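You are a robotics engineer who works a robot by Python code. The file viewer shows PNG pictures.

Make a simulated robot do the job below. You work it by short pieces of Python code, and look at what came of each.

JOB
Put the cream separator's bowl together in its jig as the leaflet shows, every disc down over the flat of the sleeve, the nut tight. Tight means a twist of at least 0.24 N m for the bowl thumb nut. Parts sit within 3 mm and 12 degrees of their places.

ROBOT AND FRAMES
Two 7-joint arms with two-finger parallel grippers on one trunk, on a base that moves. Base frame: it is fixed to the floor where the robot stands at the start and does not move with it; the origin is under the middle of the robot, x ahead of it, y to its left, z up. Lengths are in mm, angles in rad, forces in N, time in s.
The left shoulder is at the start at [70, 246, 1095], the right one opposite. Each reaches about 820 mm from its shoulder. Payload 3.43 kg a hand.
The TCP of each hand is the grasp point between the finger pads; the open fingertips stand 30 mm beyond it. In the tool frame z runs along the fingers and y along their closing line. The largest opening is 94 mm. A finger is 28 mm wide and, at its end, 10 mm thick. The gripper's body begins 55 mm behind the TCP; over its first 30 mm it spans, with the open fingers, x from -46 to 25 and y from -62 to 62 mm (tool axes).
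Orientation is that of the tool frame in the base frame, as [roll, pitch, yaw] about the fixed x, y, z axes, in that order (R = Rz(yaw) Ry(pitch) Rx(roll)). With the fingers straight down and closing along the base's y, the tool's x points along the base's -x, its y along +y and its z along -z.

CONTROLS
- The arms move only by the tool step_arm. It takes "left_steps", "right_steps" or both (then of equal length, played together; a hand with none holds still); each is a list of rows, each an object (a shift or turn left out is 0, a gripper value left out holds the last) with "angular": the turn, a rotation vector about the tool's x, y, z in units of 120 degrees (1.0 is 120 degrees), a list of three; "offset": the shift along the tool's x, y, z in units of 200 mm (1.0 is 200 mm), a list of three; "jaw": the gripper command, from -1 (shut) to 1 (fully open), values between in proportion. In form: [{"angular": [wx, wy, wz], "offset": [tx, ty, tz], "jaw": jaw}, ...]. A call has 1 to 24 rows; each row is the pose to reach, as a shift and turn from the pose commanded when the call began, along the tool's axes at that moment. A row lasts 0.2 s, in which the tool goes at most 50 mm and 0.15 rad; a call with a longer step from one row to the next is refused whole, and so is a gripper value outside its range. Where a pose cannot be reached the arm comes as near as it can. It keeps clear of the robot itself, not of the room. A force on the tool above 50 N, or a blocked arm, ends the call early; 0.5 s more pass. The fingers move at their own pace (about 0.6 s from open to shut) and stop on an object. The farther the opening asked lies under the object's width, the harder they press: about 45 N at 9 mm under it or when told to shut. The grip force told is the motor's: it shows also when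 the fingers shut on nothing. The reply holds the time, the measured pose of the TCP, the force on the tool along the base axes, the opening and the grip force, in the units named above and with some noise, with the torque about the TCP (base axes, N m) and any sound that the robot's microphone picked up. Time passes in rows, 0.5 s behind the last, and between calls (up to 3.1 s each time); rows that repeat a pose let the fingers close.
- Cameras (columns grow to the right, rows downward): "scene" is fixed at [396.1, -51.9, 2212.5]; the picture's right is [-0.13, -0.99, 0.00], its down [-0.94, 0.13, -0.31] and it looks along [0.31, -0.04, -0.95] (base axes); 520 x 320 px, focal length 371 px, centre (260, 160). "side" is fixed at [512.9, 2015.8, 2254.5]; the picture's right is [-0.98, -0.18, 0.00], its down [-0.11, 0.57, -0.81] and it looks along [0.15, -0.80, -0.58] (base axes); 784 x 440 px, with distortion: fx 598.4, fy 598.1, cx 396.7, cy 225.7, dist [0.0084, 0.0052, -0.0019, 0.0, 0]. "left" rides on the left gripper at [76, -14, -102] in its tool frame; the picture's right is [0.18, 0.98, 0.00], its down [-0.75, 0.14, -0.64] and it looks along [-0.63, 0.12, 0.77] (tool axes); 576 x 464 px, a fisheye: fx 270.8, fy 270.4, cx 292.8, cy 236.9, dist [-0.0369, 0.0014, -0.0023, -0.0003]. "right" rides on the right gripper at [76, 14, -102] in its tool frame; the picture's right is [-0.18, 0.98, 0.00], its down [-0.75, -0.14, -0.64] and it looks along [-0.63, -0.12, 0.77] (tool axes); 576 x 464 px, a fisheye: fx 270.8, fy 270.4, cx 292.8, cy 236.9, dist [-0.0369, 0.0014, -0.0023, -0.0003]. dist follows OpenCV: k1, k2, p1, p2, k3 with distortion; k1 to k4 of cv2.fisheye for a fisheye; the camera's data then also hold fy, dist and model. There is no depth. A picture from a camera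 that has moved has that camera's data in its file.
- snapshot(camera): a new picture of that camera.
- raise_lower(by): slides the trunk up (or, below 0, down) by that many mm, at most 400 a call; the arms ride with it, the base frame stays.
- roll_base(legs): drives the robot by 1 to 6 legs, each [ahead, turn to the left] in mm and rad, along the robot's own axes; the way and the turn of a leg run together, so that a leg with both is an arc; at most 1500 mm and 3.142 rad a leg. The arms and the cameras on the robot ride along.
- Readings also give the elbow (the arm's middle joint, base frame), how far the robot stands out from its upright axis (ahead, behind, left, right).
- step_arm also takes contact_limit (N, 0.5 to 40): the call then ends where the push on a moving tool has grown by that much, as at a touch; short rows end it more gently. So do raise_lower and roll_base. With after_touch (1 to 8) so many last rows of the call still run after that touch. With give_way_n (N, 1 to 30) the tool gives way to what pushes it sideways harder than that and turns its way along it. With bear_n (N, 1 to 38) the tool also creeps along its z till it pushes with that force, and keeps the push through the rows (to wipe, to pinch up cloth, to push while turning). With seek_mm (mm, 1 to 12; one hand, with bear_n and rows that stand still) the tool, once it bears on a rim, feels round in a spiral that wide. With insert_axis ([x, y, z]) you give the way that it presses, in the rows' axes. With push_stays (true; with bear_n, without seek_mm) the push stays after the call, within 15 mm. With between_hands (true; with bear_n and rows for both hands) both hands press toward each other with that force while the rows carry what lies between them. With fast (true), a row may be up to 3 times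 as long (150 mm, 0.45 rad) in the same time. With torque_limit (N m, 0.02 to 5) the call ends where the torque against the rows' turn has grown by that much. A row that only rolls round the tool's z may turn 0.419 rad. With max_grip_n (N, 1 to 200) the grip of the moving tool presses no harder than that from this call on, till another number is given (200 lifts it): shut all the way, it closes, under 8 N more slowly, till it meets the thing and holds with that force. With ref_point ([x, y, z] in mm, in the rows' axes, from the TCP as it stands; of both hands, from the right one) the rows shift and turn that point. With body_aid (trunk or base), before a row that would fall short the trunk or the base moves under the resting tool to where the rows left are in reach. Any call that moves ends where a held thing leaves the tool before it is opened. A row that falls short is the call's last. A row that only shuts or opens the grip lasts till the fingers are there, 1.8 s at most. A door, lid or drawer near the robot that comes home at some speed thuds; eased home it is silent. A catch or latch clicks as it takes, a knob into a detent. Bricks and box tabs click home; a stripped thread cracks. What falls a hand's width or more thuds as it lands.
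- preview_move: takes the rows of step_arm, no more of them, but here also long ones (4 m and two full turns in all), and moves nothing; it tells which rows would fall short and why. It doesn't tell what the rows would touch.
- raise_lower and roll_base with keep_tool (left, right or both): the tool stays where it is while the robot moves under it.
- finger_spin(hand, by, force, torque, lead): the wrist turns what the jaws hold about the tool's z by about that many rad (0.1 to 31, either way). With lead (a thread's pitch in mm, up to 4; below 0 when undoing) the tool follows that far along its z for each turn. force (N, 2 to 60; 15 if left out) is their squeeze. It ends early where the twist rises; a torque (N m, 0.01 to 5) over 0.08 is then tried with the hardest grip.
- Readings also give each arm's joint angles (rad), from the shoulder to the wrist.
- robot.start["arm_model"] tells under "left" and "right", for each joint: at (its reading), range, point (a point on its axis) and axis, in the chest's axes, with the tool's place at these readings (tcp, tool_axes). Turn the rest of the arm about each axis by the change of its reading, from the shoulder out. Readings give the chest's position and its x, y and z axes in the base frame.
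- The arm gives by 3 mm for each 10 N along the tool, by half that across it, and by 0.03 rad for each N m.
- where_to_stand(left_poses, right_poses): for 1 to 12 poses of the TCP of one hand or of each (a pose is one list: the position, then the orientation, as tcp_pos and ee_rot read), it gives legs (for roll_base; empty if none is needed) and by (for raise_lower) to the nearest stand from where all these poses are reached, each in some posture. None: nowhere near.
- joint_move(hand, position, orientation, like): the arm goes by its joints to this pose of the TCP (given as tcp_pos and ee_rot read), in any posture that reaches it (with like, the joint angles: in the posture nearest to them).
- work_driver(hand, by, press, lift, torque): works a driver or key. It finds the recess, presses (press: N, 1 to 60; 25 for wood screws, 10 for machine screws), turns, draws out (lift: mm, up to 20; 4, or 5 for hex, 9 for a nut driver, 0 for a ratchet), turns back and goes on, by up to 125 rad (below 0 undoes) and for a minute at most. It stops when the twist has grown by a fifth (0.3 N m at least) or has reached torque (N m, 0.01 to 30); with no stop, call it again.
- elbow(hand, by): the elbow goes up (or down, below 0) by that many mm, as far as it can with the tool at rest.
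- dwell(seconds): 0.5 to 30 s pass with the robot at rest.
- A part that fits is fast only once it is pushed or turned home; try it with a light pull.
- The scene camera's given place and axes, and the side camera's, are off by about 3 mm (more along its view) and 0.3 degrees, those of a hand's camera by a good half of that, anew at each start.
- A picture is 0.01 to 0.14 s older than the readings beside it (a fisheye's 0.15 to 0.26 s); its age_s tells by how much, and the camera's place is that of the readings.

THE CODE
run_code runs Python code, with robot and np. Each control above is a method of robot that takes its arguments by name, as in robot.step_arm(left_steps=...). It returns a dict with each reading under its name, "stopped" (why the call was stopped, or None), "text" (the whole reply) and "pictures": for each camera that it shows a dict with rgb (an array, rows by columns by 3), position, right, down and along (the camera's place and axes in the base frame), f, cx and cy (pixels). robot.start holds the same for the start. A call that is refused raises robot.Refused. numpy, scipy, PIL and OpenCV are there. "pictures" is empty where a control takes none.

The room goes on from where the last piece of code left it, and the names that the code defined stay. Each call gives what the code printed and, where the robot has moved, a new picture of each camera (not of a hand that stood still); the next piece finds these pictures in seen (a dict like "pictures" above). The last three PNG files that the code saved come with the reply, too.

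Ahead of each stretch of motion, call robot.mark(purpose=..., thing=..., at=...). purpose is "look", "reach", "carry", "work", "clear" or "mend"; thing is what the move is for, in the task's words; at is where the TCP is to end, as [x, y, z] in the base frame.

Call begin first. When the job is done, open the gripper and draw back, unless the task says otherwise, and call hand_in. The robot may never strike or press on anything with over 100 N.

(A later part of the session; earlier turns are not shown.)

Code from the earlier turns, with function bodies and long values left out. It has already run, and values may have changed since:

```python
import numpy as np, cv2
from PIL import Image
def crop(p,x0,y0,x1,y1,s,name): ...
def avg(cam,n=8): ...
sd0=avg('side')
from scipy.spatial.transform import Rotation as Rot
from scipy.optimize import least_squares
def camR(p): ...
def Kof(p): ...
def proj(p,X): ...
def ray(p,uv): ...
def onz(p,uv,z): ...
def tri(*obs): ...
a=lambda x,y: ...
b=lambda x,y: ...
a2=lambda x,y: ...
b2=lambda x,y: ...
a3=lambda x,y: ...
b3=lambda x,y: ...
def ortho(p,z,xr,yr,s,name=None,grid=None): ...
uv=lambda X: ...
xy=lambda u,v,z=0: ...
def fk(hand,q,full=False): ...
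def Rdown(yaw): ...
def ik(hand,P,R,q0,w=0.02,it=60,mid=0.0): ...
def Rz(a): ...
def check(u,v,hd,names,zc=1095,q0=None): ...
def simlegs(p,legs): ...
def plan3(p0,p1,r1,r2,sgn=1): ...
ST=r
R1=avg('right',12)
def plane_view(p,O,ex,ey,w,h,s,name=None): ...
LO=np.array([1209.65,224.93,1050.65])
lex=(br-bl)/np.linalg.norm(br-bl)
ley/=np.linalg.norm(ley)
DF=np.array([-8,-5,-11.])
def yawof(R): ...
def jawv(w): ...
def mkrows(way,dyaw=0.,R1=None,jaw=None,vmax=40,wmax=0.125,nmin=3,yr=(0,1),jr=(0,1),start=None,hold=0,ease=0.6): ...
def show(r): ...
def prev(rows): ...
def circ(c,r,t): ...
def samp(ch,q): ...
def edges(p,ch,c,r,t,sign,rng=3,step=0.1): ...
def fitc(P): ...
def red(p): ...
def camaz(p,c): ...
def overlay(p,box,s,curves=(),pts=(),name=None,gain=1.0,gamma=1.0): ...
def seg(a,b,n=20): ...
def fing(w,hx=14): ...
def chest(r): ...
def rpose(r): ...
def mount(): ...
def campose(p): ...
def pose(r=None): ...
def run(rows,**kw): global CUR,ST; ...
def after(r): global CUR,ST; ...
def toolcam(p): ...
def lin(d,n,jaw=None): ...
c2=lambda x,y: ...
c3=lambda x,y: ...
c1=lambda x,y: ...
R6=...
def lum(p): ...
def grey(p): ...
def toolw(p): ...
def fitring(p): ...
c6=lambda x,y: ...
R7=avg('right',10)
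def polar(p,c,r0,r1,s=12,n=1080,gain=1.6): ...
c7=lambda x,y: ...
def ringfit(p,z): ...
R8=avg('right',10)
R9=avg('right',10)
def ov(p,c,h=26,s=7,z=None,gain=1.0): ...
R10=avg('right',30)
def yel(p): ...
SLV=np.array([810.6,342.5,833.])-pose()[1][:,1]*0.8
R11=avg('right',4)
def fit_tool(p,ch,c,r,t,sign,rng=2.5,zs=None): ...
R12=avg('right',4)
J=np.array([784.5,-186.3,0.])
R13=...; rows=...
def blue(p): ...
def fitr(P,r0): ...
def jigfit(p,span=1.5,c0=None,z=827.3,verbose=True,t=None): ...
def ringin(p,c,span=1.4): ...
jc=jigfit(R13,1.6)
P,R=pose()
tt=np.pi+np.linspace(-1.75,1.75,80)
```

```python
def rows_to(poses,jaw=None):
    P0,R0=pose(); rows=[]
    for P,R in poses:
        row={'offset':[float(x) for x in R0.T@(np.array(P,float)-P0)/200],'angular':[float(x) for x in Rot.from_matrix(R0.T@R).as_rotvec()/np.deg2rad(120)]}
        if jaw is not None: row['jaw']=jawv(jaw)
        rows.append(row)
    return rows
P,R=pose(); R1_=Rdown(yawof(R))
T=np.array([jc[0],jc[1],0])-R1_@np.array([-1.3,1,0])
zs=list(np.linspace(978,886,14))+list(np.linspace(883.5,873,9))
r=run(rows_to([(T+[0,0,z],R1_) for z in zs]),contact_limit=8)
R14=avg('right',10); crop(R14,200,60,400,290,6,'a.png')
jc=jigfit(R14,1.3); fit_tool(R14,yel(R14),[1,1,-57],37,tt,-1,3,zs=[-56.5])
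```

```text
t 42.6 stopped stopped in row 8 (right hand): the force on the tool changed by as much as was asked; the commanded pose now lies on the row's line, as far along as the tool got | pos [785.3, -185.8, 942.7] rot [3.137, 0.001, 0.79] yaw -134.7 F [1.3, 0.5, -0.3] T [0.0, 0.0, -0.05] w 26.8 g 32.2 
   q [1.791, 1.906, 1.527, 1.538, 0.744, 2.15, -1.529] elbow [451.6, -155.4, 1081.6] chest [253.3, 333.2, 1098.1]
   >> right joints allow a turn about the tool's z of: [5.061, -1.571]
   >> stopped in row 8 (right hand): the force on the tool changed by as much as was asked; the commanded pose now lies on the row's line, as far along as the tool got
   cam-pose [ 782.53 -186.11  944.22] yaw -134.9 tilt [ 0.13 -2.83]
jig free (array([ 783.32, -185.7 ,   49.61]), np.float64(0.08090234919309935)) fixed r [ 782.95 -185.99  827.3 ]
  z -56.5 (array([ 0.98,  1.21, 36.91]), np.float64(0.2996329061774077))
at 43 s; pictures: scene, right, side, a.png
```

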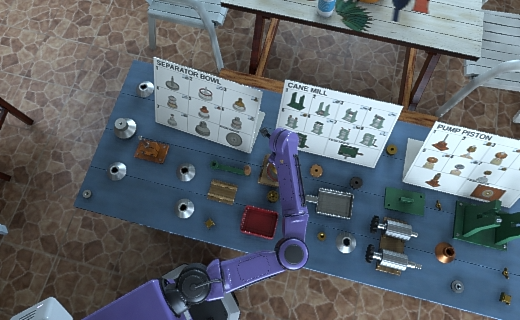

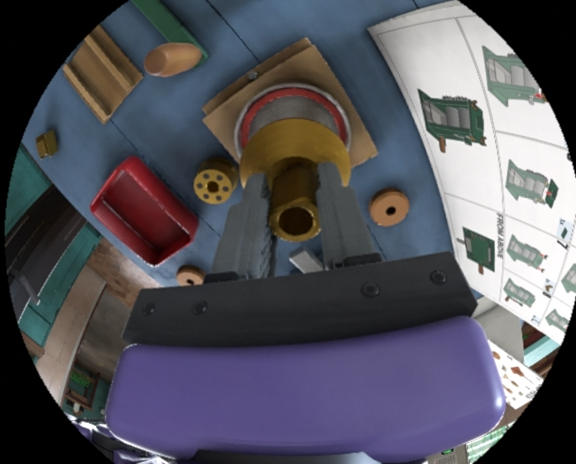

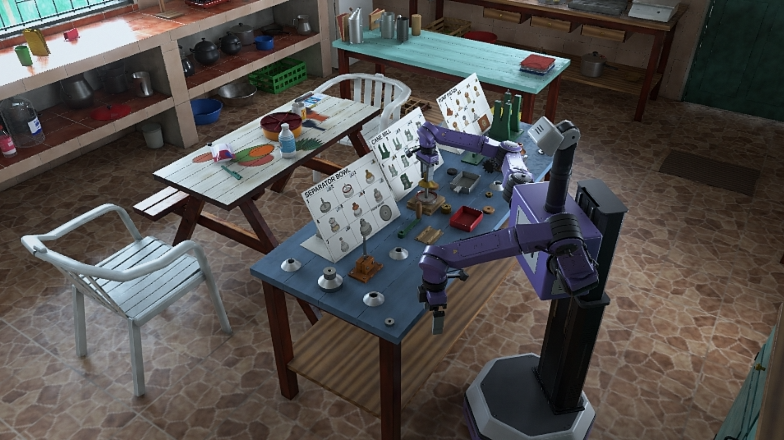

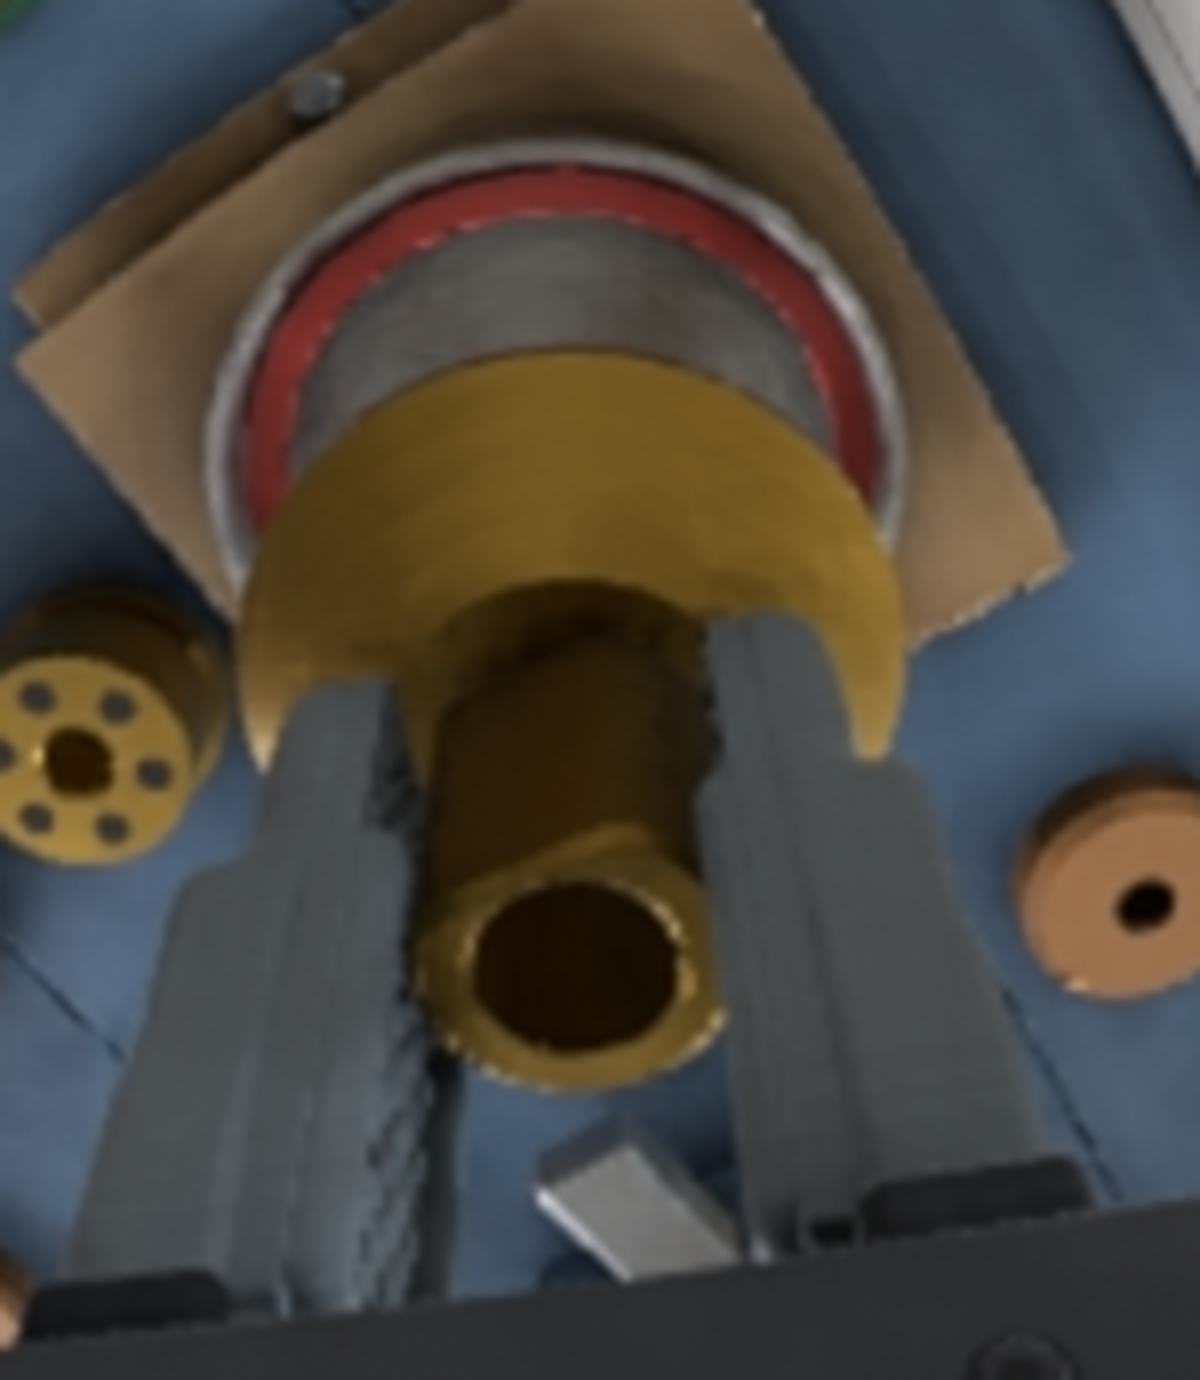

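```python
P,R=pose(); sa=P+R@np.array([-1.1,1.15,56.5]); d=np.array([783.1,-185.85,0])-sa; d[2]=0; print(d)
T=P+d; T[2]=0
zs=[944.5,944,942,940,937]+list(np.linspace(931,885,9))+list(np.linspace(882.5,873,8))
r=run(rows_to([(T+[0,0,z],R1_) for z in zs]),contact_limit=10)
R15=avg('right',10); crop(R15,190,70,400,290,6,'a.png')
jc=jigfit(R15,1.3); fit_tool(R15,yel(R15),[1,1,-57],37,tt,-1,3,zs=[-56.5])
```

```text
[0.53 2.01 0.  ]
t 44.4 stopped stopped in row 6 (right hand): the force on the tool changed by as much as was asked; the commanded pose now lies on the row's line, as far along as the tool got | pos [785.5, -183.6, 941.8] rot [3.141, 0.007, 0.786] yaw -135.0 F [-1.4, -0.1, -0.1] T [-0.01, 0.08, 0.0] w 26.8 g 32.6 
   q [1.791, 1.901, 1.522, 1.538, 0.742, 2.15, -1.524] elbow [451.1, -153.7, 1081.8] chest [253.5, 334.2, 1098.7]
   >> right joints allow a turn about the tool's z of: [5.061, -1.571]
   >> stopped in row 6 (right hand): the force on the tool changed by as much as was asked; the commanded pose now lies on the row's line, as far along as the tool got
   cam-pose [ 783.82 -184.    943.21] yaw -135.0 tilt [-3.78 -3.87]
jig free (array([ 784.09, -185.7 ,   49.69]), np.float64(0.08056526046099322)) fixed r [ 783.8  -185.92  827.3 ]
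  z -56.5 (array([ 0.94,  1.21, 36.91]), np.float64(0.2745646665112176))
at 44 s; pictures: scene, side, a.png
```

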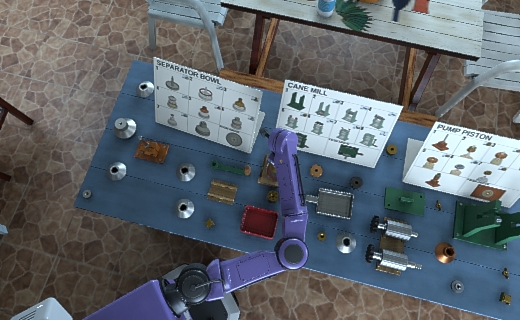

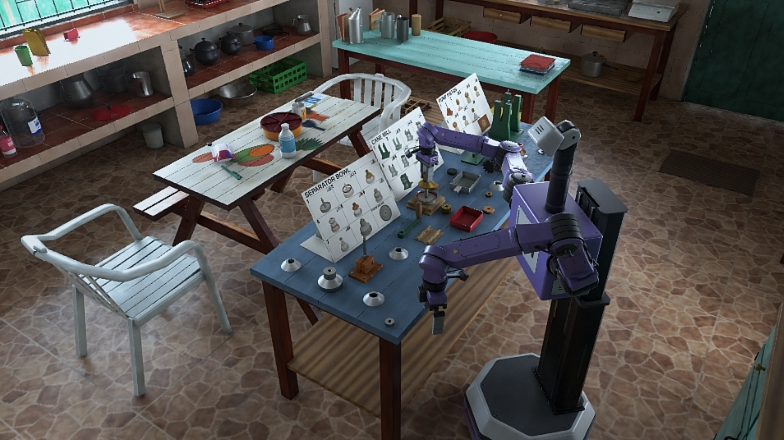

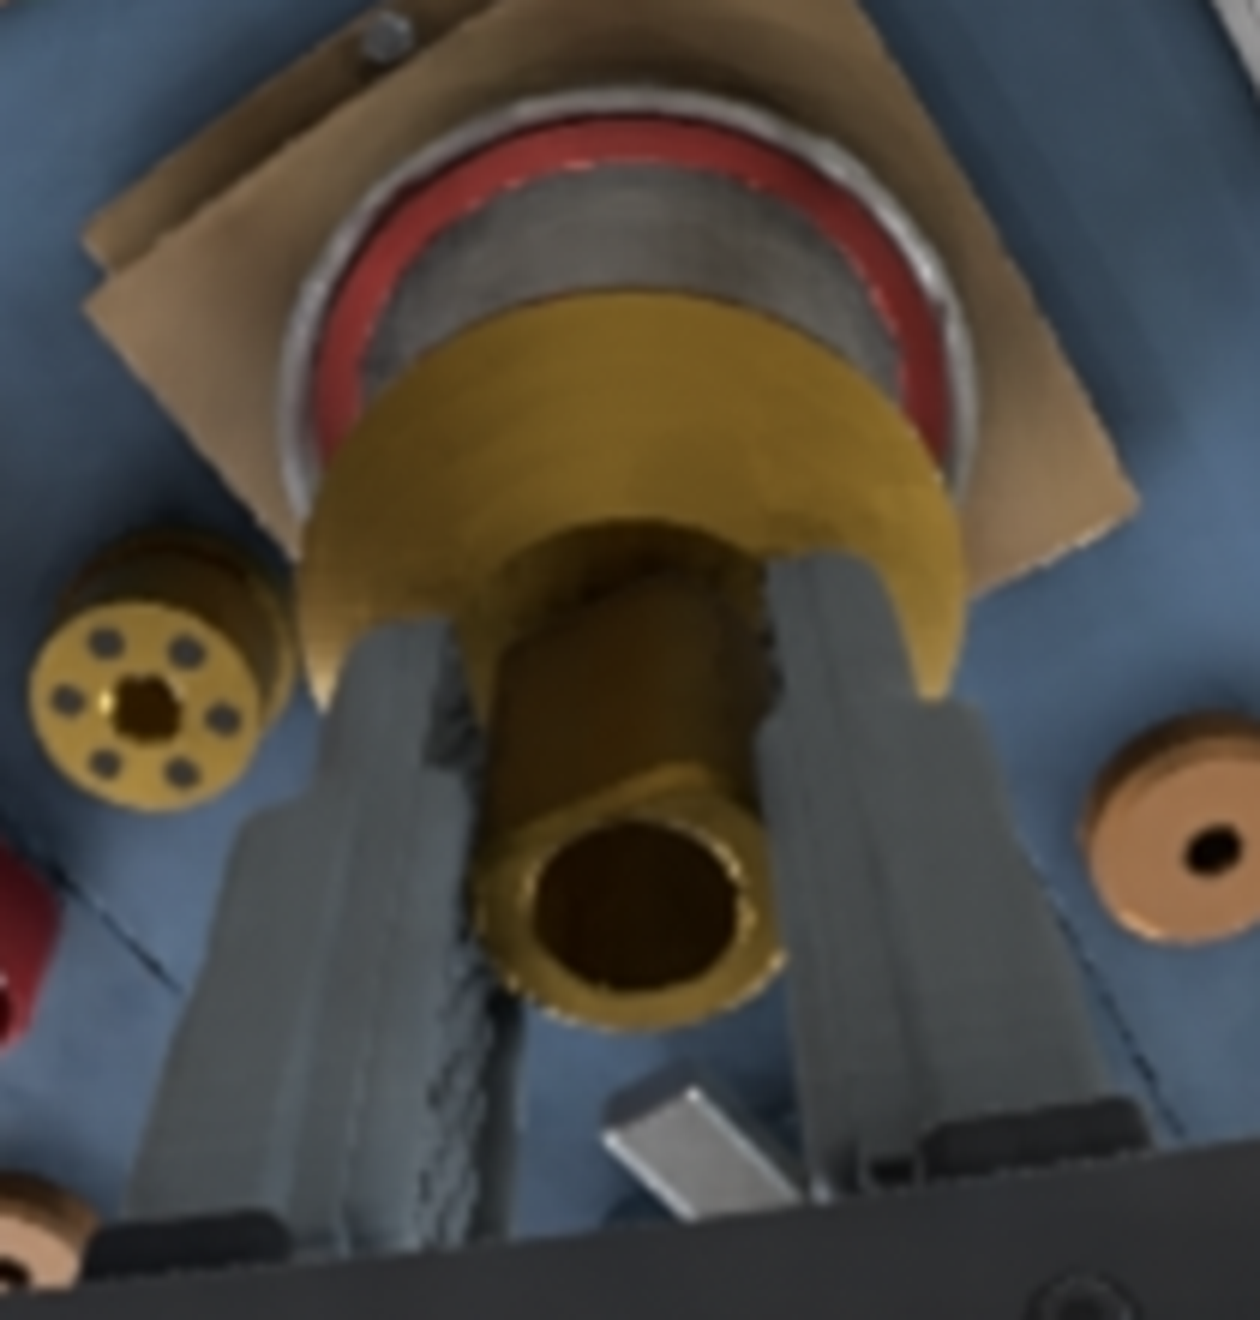

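```python
i1=overlay(R6,(325,110,385,180),12,gain=1.7); i2=overlay(R9,(340,145,420,265),7,gain=2.2); i3=overlay(R7,(335,140,420,265),7,gain=2.2)
Image.fromarray(np.hstack([i1[:840],i2[:840],i3[:840]])).save('a.png')
ims=[ov(R6,[785.3,-188.6,z],h=14,s=14,gain=1.5) for z in (884,888,905)]+[ov(R9,[784.3,-185,821],h=14,s=14,gain=2.2)]
Image.fromarray(np.hstack(ims)).save('b.png')
```

```text
at 44 s; pictures: a.png, b.png
```

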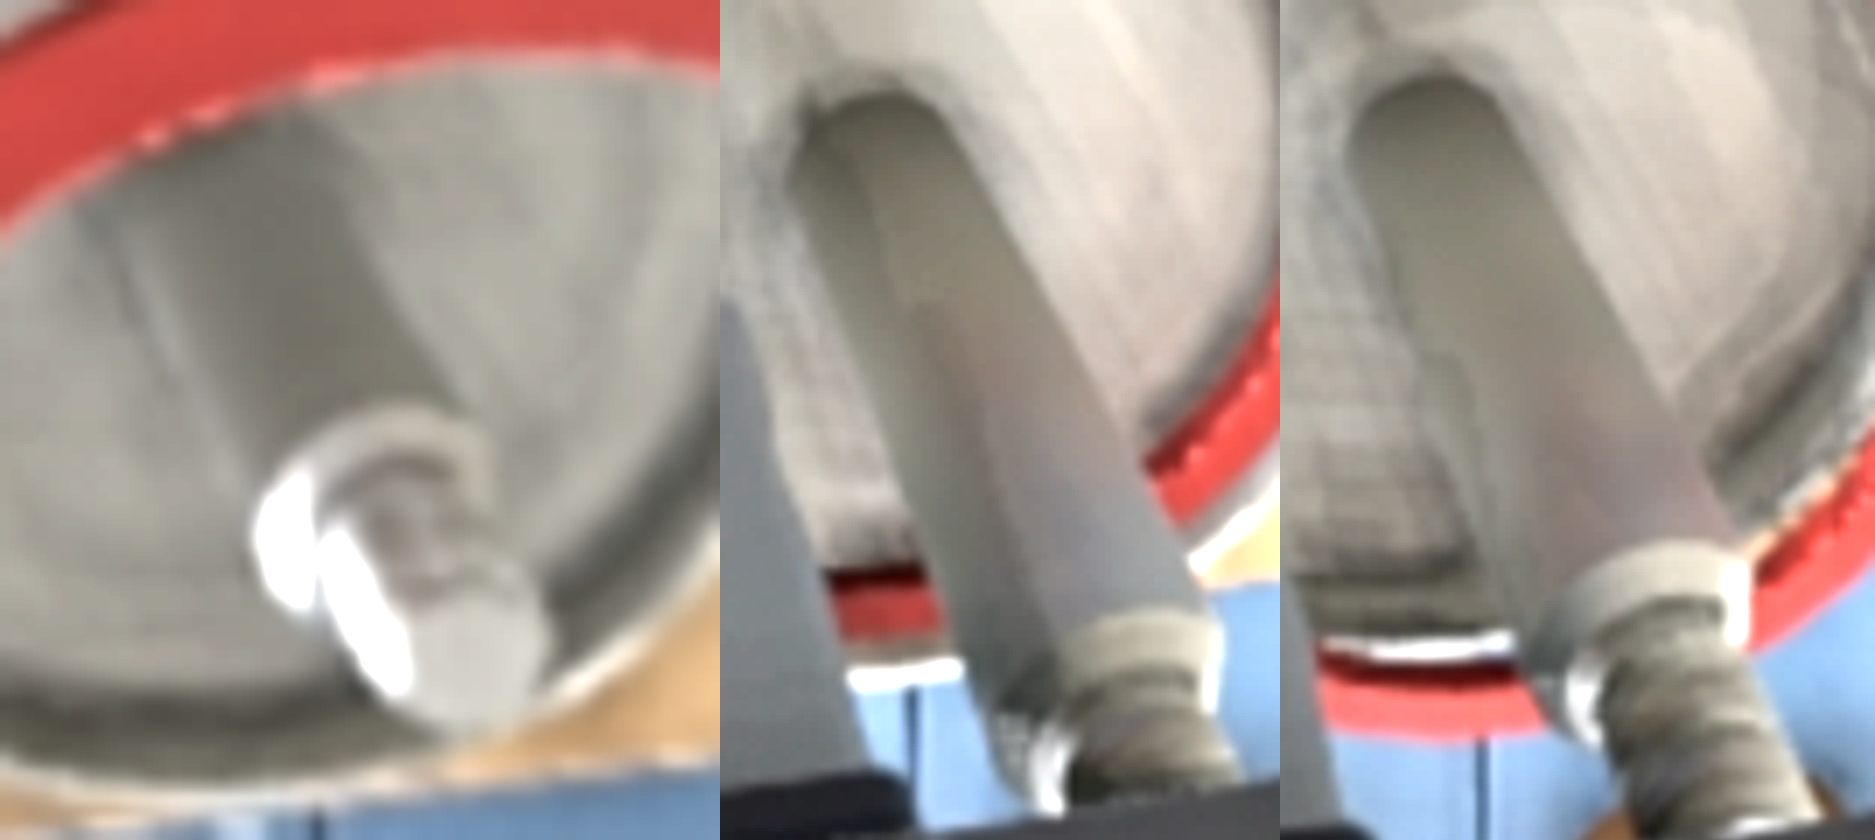

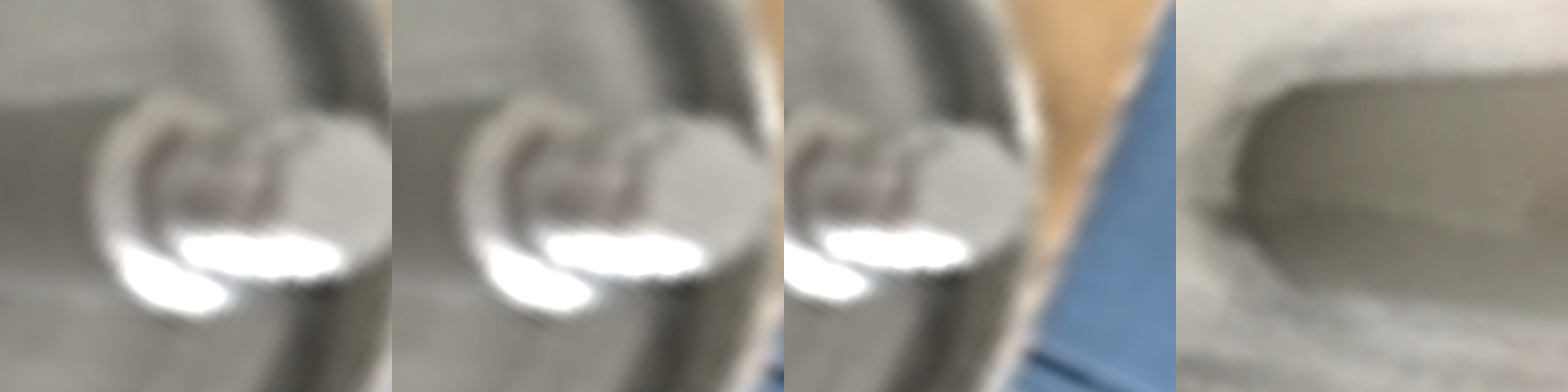

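```python
robot.mark(purpose='work',thing='brass sleeve',at=[784.5,-186,877.5])
r=run([{'offset':[0,0,0]}]*3,bear_n=9,seek_mm=3)
R16=avg('right',10); crop(R16,190,70,400,290,6,'a.png')
jc=jigfit(R16,1.3); fit_tool(R16,yel(R16),[1,1,-57],37,tt,-1,3,zs=[-56.5])
```

```text
t 61.4 stopped None | pos [782.6, -185.5, 941.1] rot [-3.14, -0.017, 0.798] yaw -134.3 F [0.1, 2.8, 6.0] T [0.29, -0.07, -0.03] w 26.8 g 32.5 
   q [1.819, 1.916, 1.504, 1.532, 0.756, 2.136, -1.543] elbow [450.1, -157.1, 1077.7] chest [253.5, 334.7, 1098.4]
   >> right joints allow a turn about the tool's z of: [5.061, -1.571]
   >> the right tool went since the first touch: [-1.6, -3.1, -0.9]
   cam-pose [ 781.63 -186.2   941.78] yaw -134.3 tilt [12.51 14.26]
jig free (array([ 784.22, -185.38,   49.34]), np.float64(0.12506955377298823)) fixed r [ 783.59 -185.87  827.3 ]
  z -56.5 (array([ 0.09,  1.01, 37.18]), np.float64(0.24775960685615672))
at 61 s; pictures: scene, side, a.png
```

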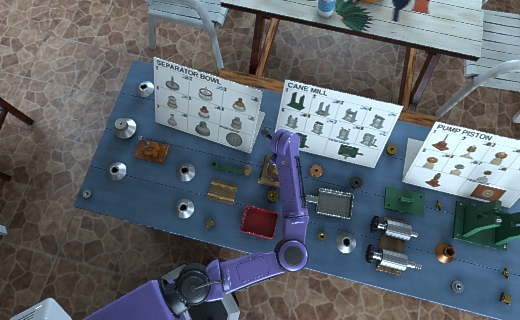

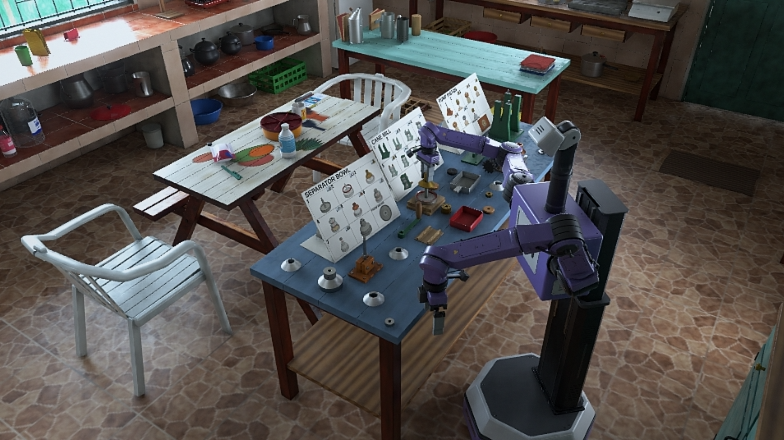

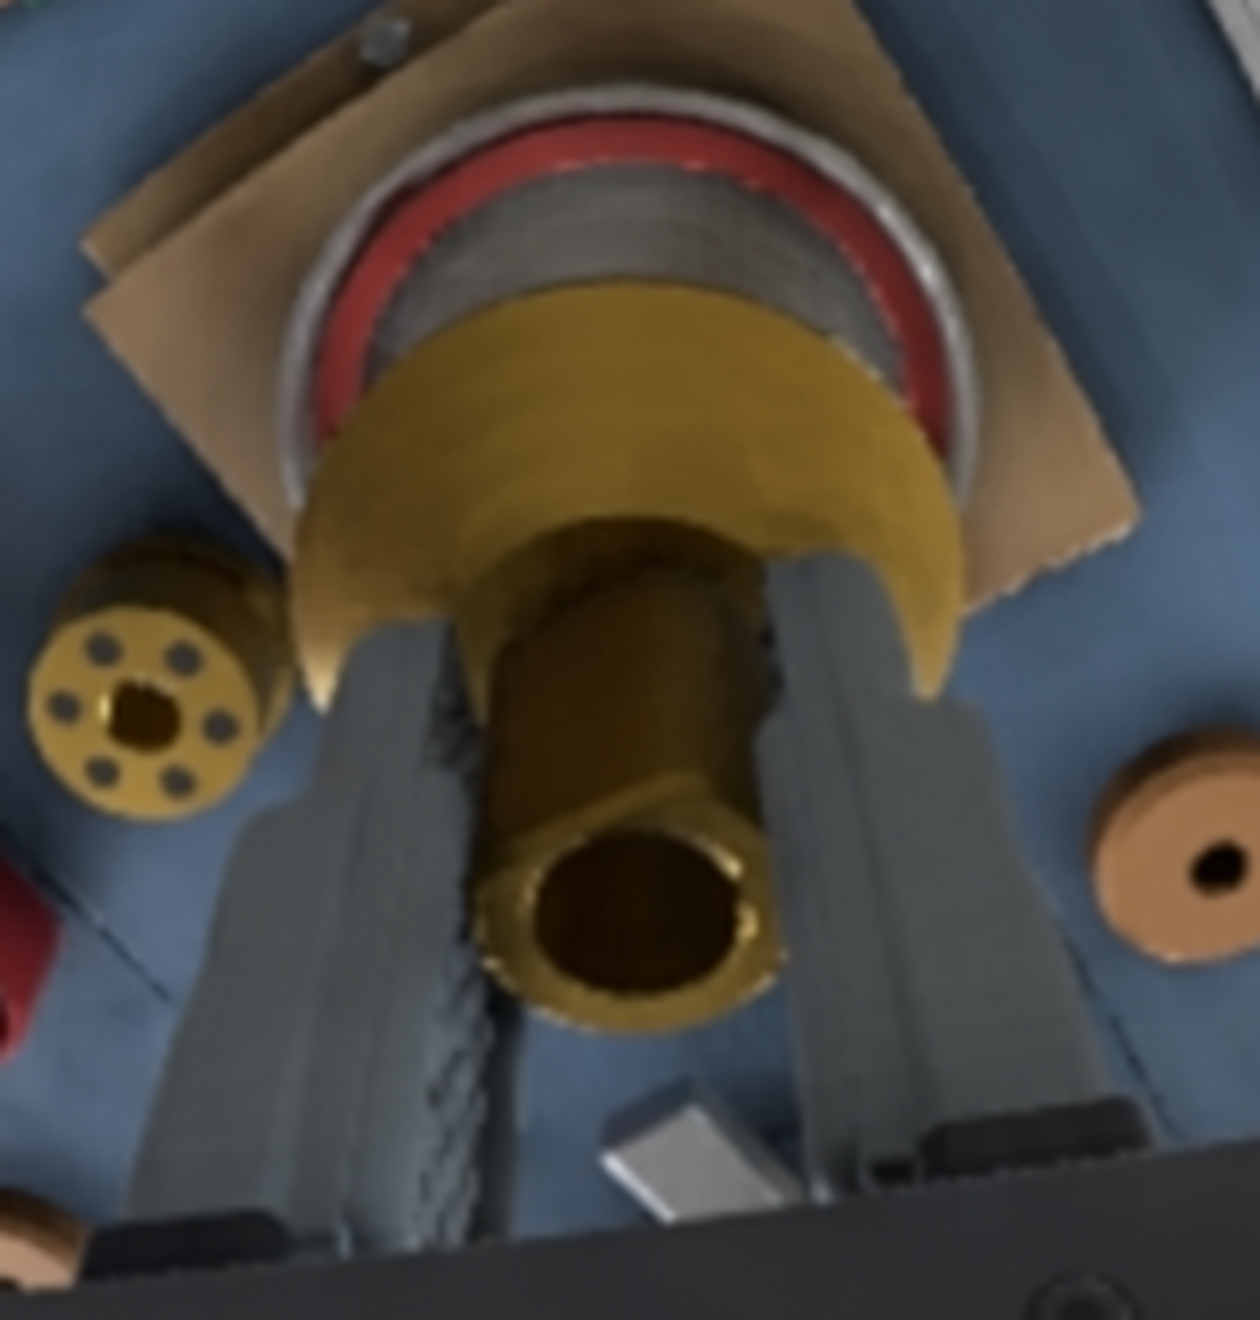

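```python
TT=np.linspace(0,2*np.pi,80)
def spindle(c): return [circ([c[0],c[1],821],8,TT),circ([c[0],c[1],884],8,TT),circ([c[0],c[1],886.5],5.5,TT),circ([c[0],c[1],902.5],5,TT)]
j9=jigfit(R9,t=np.r_[np.linspace(-2.7,1.0,70)]); j6=jigfit(R6,t=np.r_[np.linspace(-1.3,1.2,50),np.linspace(2.3,2.8,8),np.linspace(3.5,4.3,14)])
i1=overlay(R6,(325,110,385,180),12,spindle(j6),gain=1.7); i2=overlay(R9,(340,145,420,265),7,spindle(j9),gain=2.2)
Image.fromarray(np.hstack([i1[:840],i2[:840]])).save('a.png')
sd2=avg('side',6); 
Image.fromarray(np.hstack([overlay(sd2,(408,165,448,215),20,gain=1.8),overlay(sd0,(408,165,448,215),20,gain=1.8)])).save('b.png')
Image.fromarray(np.hstack([overlay(R10,(275,130,320,180),16,gain=2.8),overlay(R11,(265,190,320,240),16,gain=3.5)])).save('c.png')
```

```text
jig free (array([ 785.45, -183.65,   49.27]), np.float64(0.24134104595375305)) fixed r [ 784.97 -184.3   827.3 ]
jig free (array([ 785.36, -187.99,   49.9 ]), np.float64(0.11527815041359801)) fixed r [ 785.29 -188.05  827.3 ]
at 61 s; pictures: a.png, b.png, c.png
```

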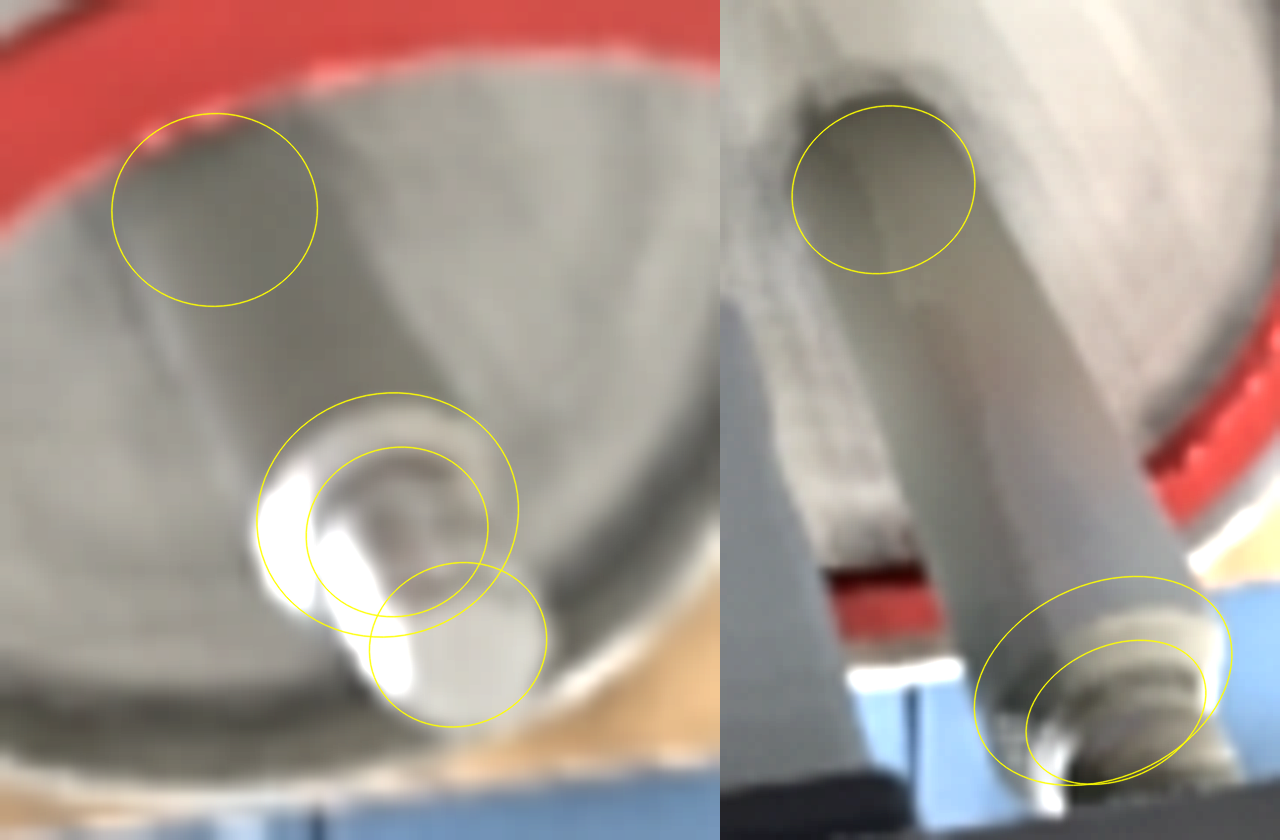

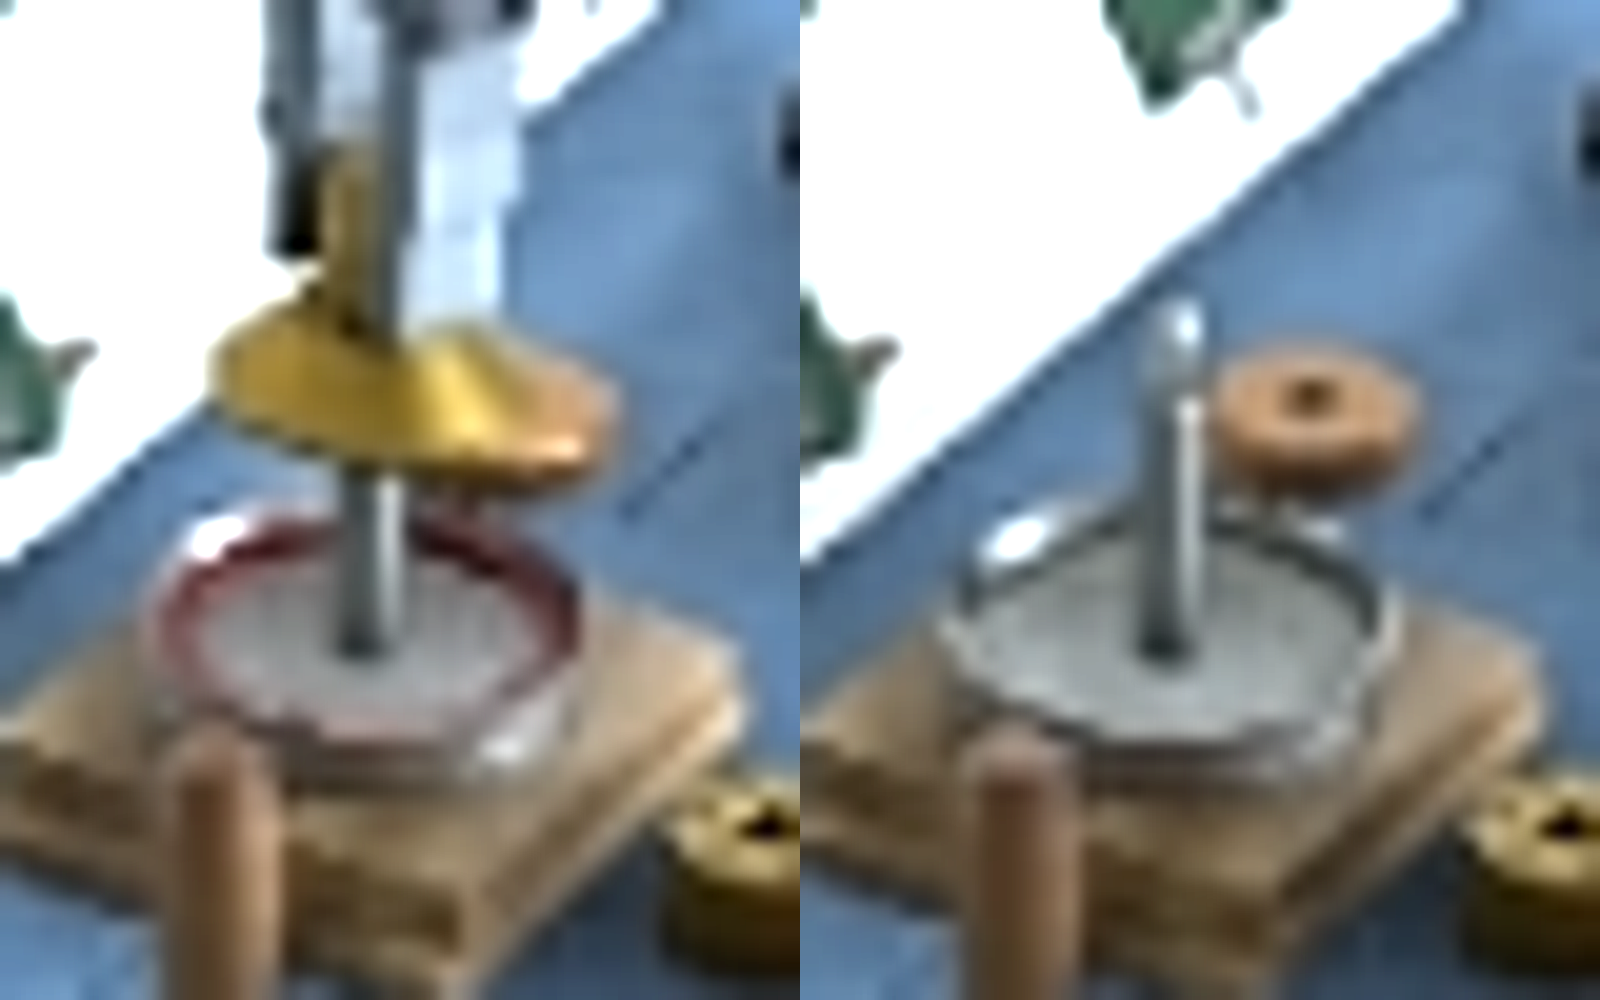

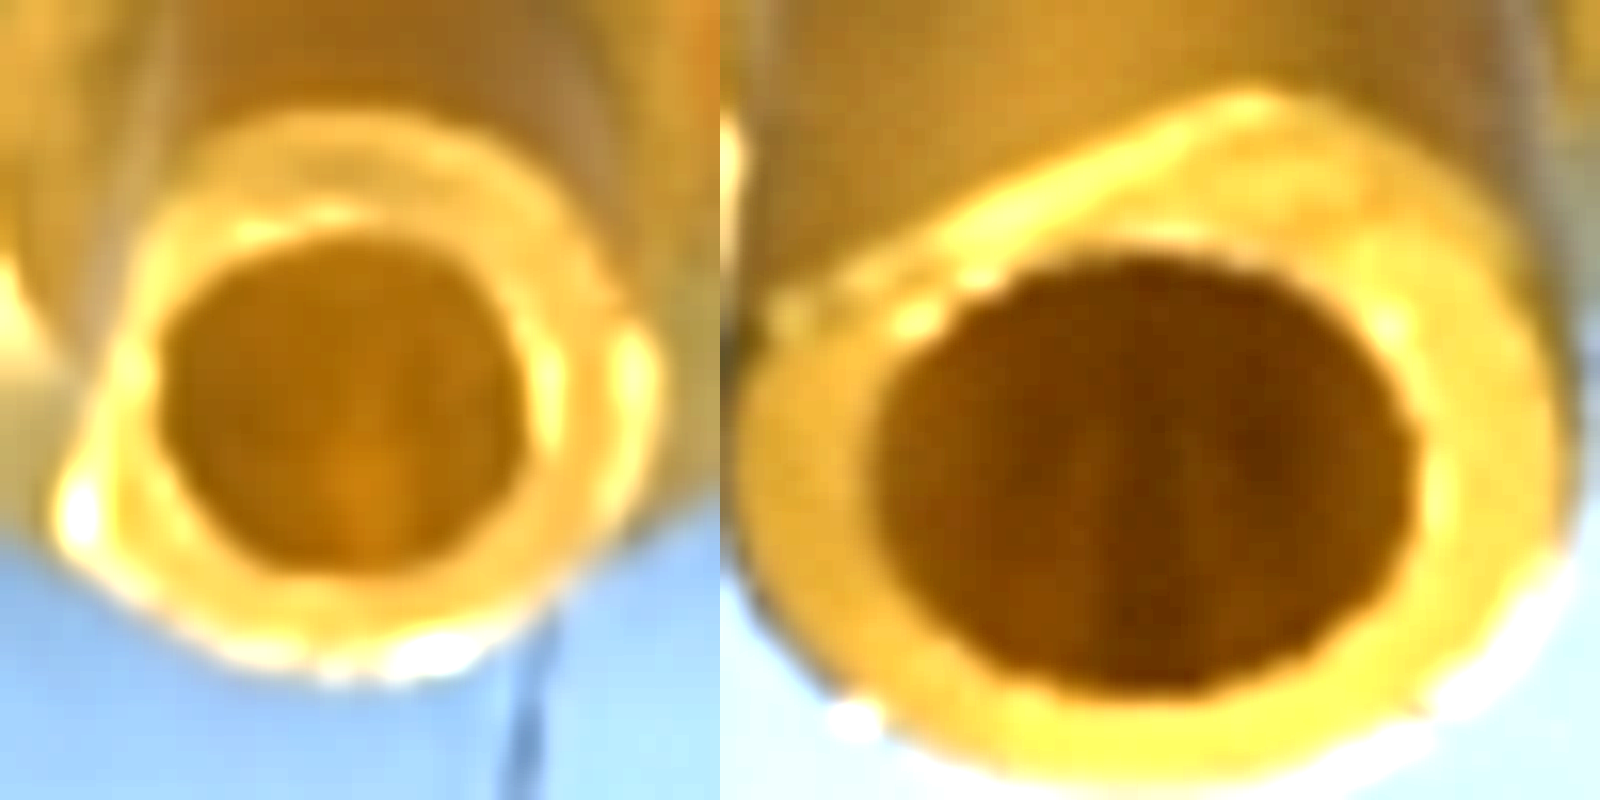

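```python
robot.mark(purpose='mend',thing='brass sleeve',at=[784.5,-185,930])
rows=[{'offset':[0.55*i/200,0,0]} for i in range(1,13)]
r=run(rows,bear_n=3)
def sleevechk(p):
    jc=jigfit(p,1.3); q=toolw(p); e,g,_=edges(q,yel(p),[1,1,-57],37,tt,-1,3); f=fitc(onz(q,e,-56.5))[0]
    P,R=pose(); sa=P+R@np.array([-f[0],f[1],56.5]); print('sleeve in tool',f,'axis',sa,'off',sa[:2]-jc[:2],'tool xy',(R.T@(sa-jc)*1)[:2] if 0 else R[:2,:2].T@(sa[:2]-jc[:2]))
    fit_tool(p,lum(p),[1,1,-3],8.3,np.linspace(0,6.28,50),1,3); return jc,sa
R17=avg('right',8); jc,sa=sleevechk(R17); crop(R17,190,70,400,290,5,'a.png')
```

```text
t 64.0 stopped None | pos [784.1, -184.5, 942.7] rot [-3.136, -0.005, 0.786] yaw -135.0 F [-5.1, -1.9, 1.1] T [-0.07, 0.33, 0.04] w 26.8 g 32.9 
   q [1.812, 1.901, 1.506, 1.527, 0.745, 2.152, -1.534] elbow [455.4, -152.6, 1082.0] chest [251.3, 334.0, 1097.7]
   >> right joints allow a turn about the tool's z of: [5.061, -1.571]
   cam-pose [ 783.42 -186.05  942.92] yaw -134.9 tilt [ 0.61 10.08]
jig free (array([ 784.83, -185.43,   49.67]), np.float64(0.07037676447610863)) fixed r [ 784.51 -185.66  827.3 ]
sleeve in tool [-0.15  1.02 36.97] axis [ 784.28 -186.09  886.42] off [-0.23 -0.43] tool xy [-0.47  0.14]
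  z -3 (array([2.13, 0.9 , 8.51]), np.float64(0.10523608825628106))
at 64 s; pictures: scene, side, a.png
```

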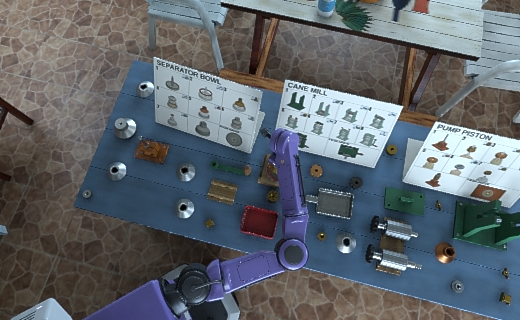

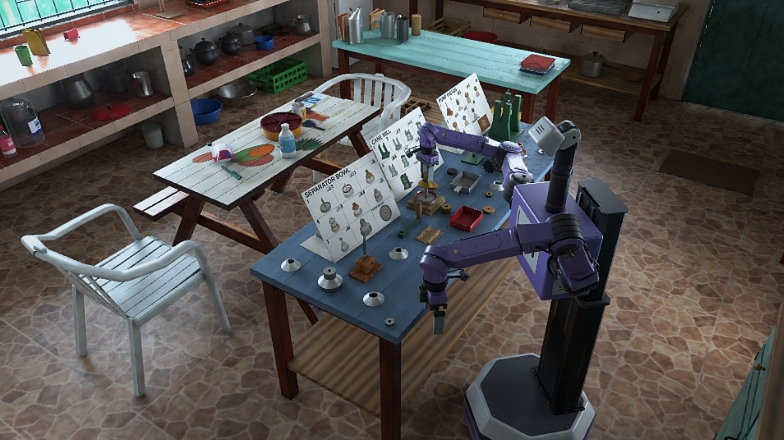

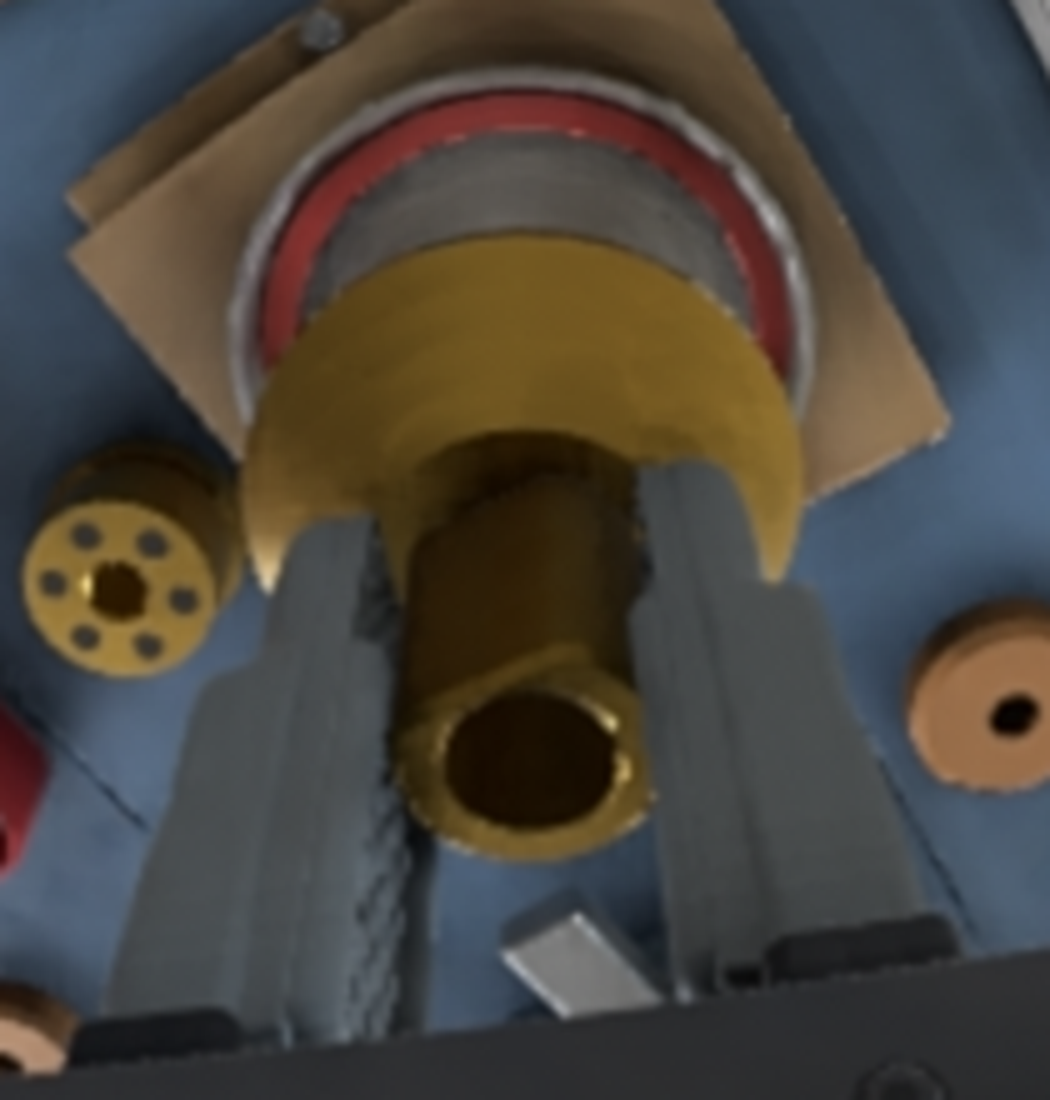

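```python
def dshape(c,r,f,phi,n=120):
    t=np.linspace(0,2*np.pi,n); P=circ([0,0,c[2]],r,t); nn=np.array([np.cos(phi),np.sin(phi),0]); d=P@nn
    P=P-np.maximum(d-f,0)[:,None]*nn; P[:,:2]+=c[:2]; return P
def ovl(p,c,h,s,curves,gain=1.6):
    im=np.ascontiguousarray(ov(p,c,h,s,gain=gain))
    for C in curves:
        Q=onz(p,proj(p,C),c[2]); q=np.stack([(c[1]+h-Q[:,1])*s,(c[0]+h-Q[:,0])*s],1)
        cv2.polylines(im,[np.round(q*16).astype(np.int32)],False,(255,255,0),1,cv2.LINE_AA,4)
    return im
j7=jigfit(R7,t=np.linspace(-1.4,0.9,60)); j8=jigfit(R8,t=np.linspace(-1.3,0.8,60))
ims=[];ims2=[]
for p,j in ((R6,j6),(R7,j7),(R9,j9)):
    c=np.array([j[0],j[1],886.]); ims.append(ovl(p,c,14,18,[circ(c,8,TT)])); ims2.append(ovl(p,c,14,18,[]))
Image.fromarray(np.vstack([np.hstack(ims),np.hstack(ims2)])).save('a.png')
plane_view(R1,LO+DF+150*lex+45*ley,lex,ley,250,90,6,'b.png')
```

```text
jig free (array([ 782.96, -186.28,   49.83]), np.float64(0.0810134625645631)) fixed r [ 782.89 -186.47  827.3 ]
jig free (array([ 783.51, -185.86,   50.94]), np.float64(0.1081105426837432)) fixed r [ 784.01 -184.93  827.3 ]
at 64 s; pictures: a.png, b.png
```

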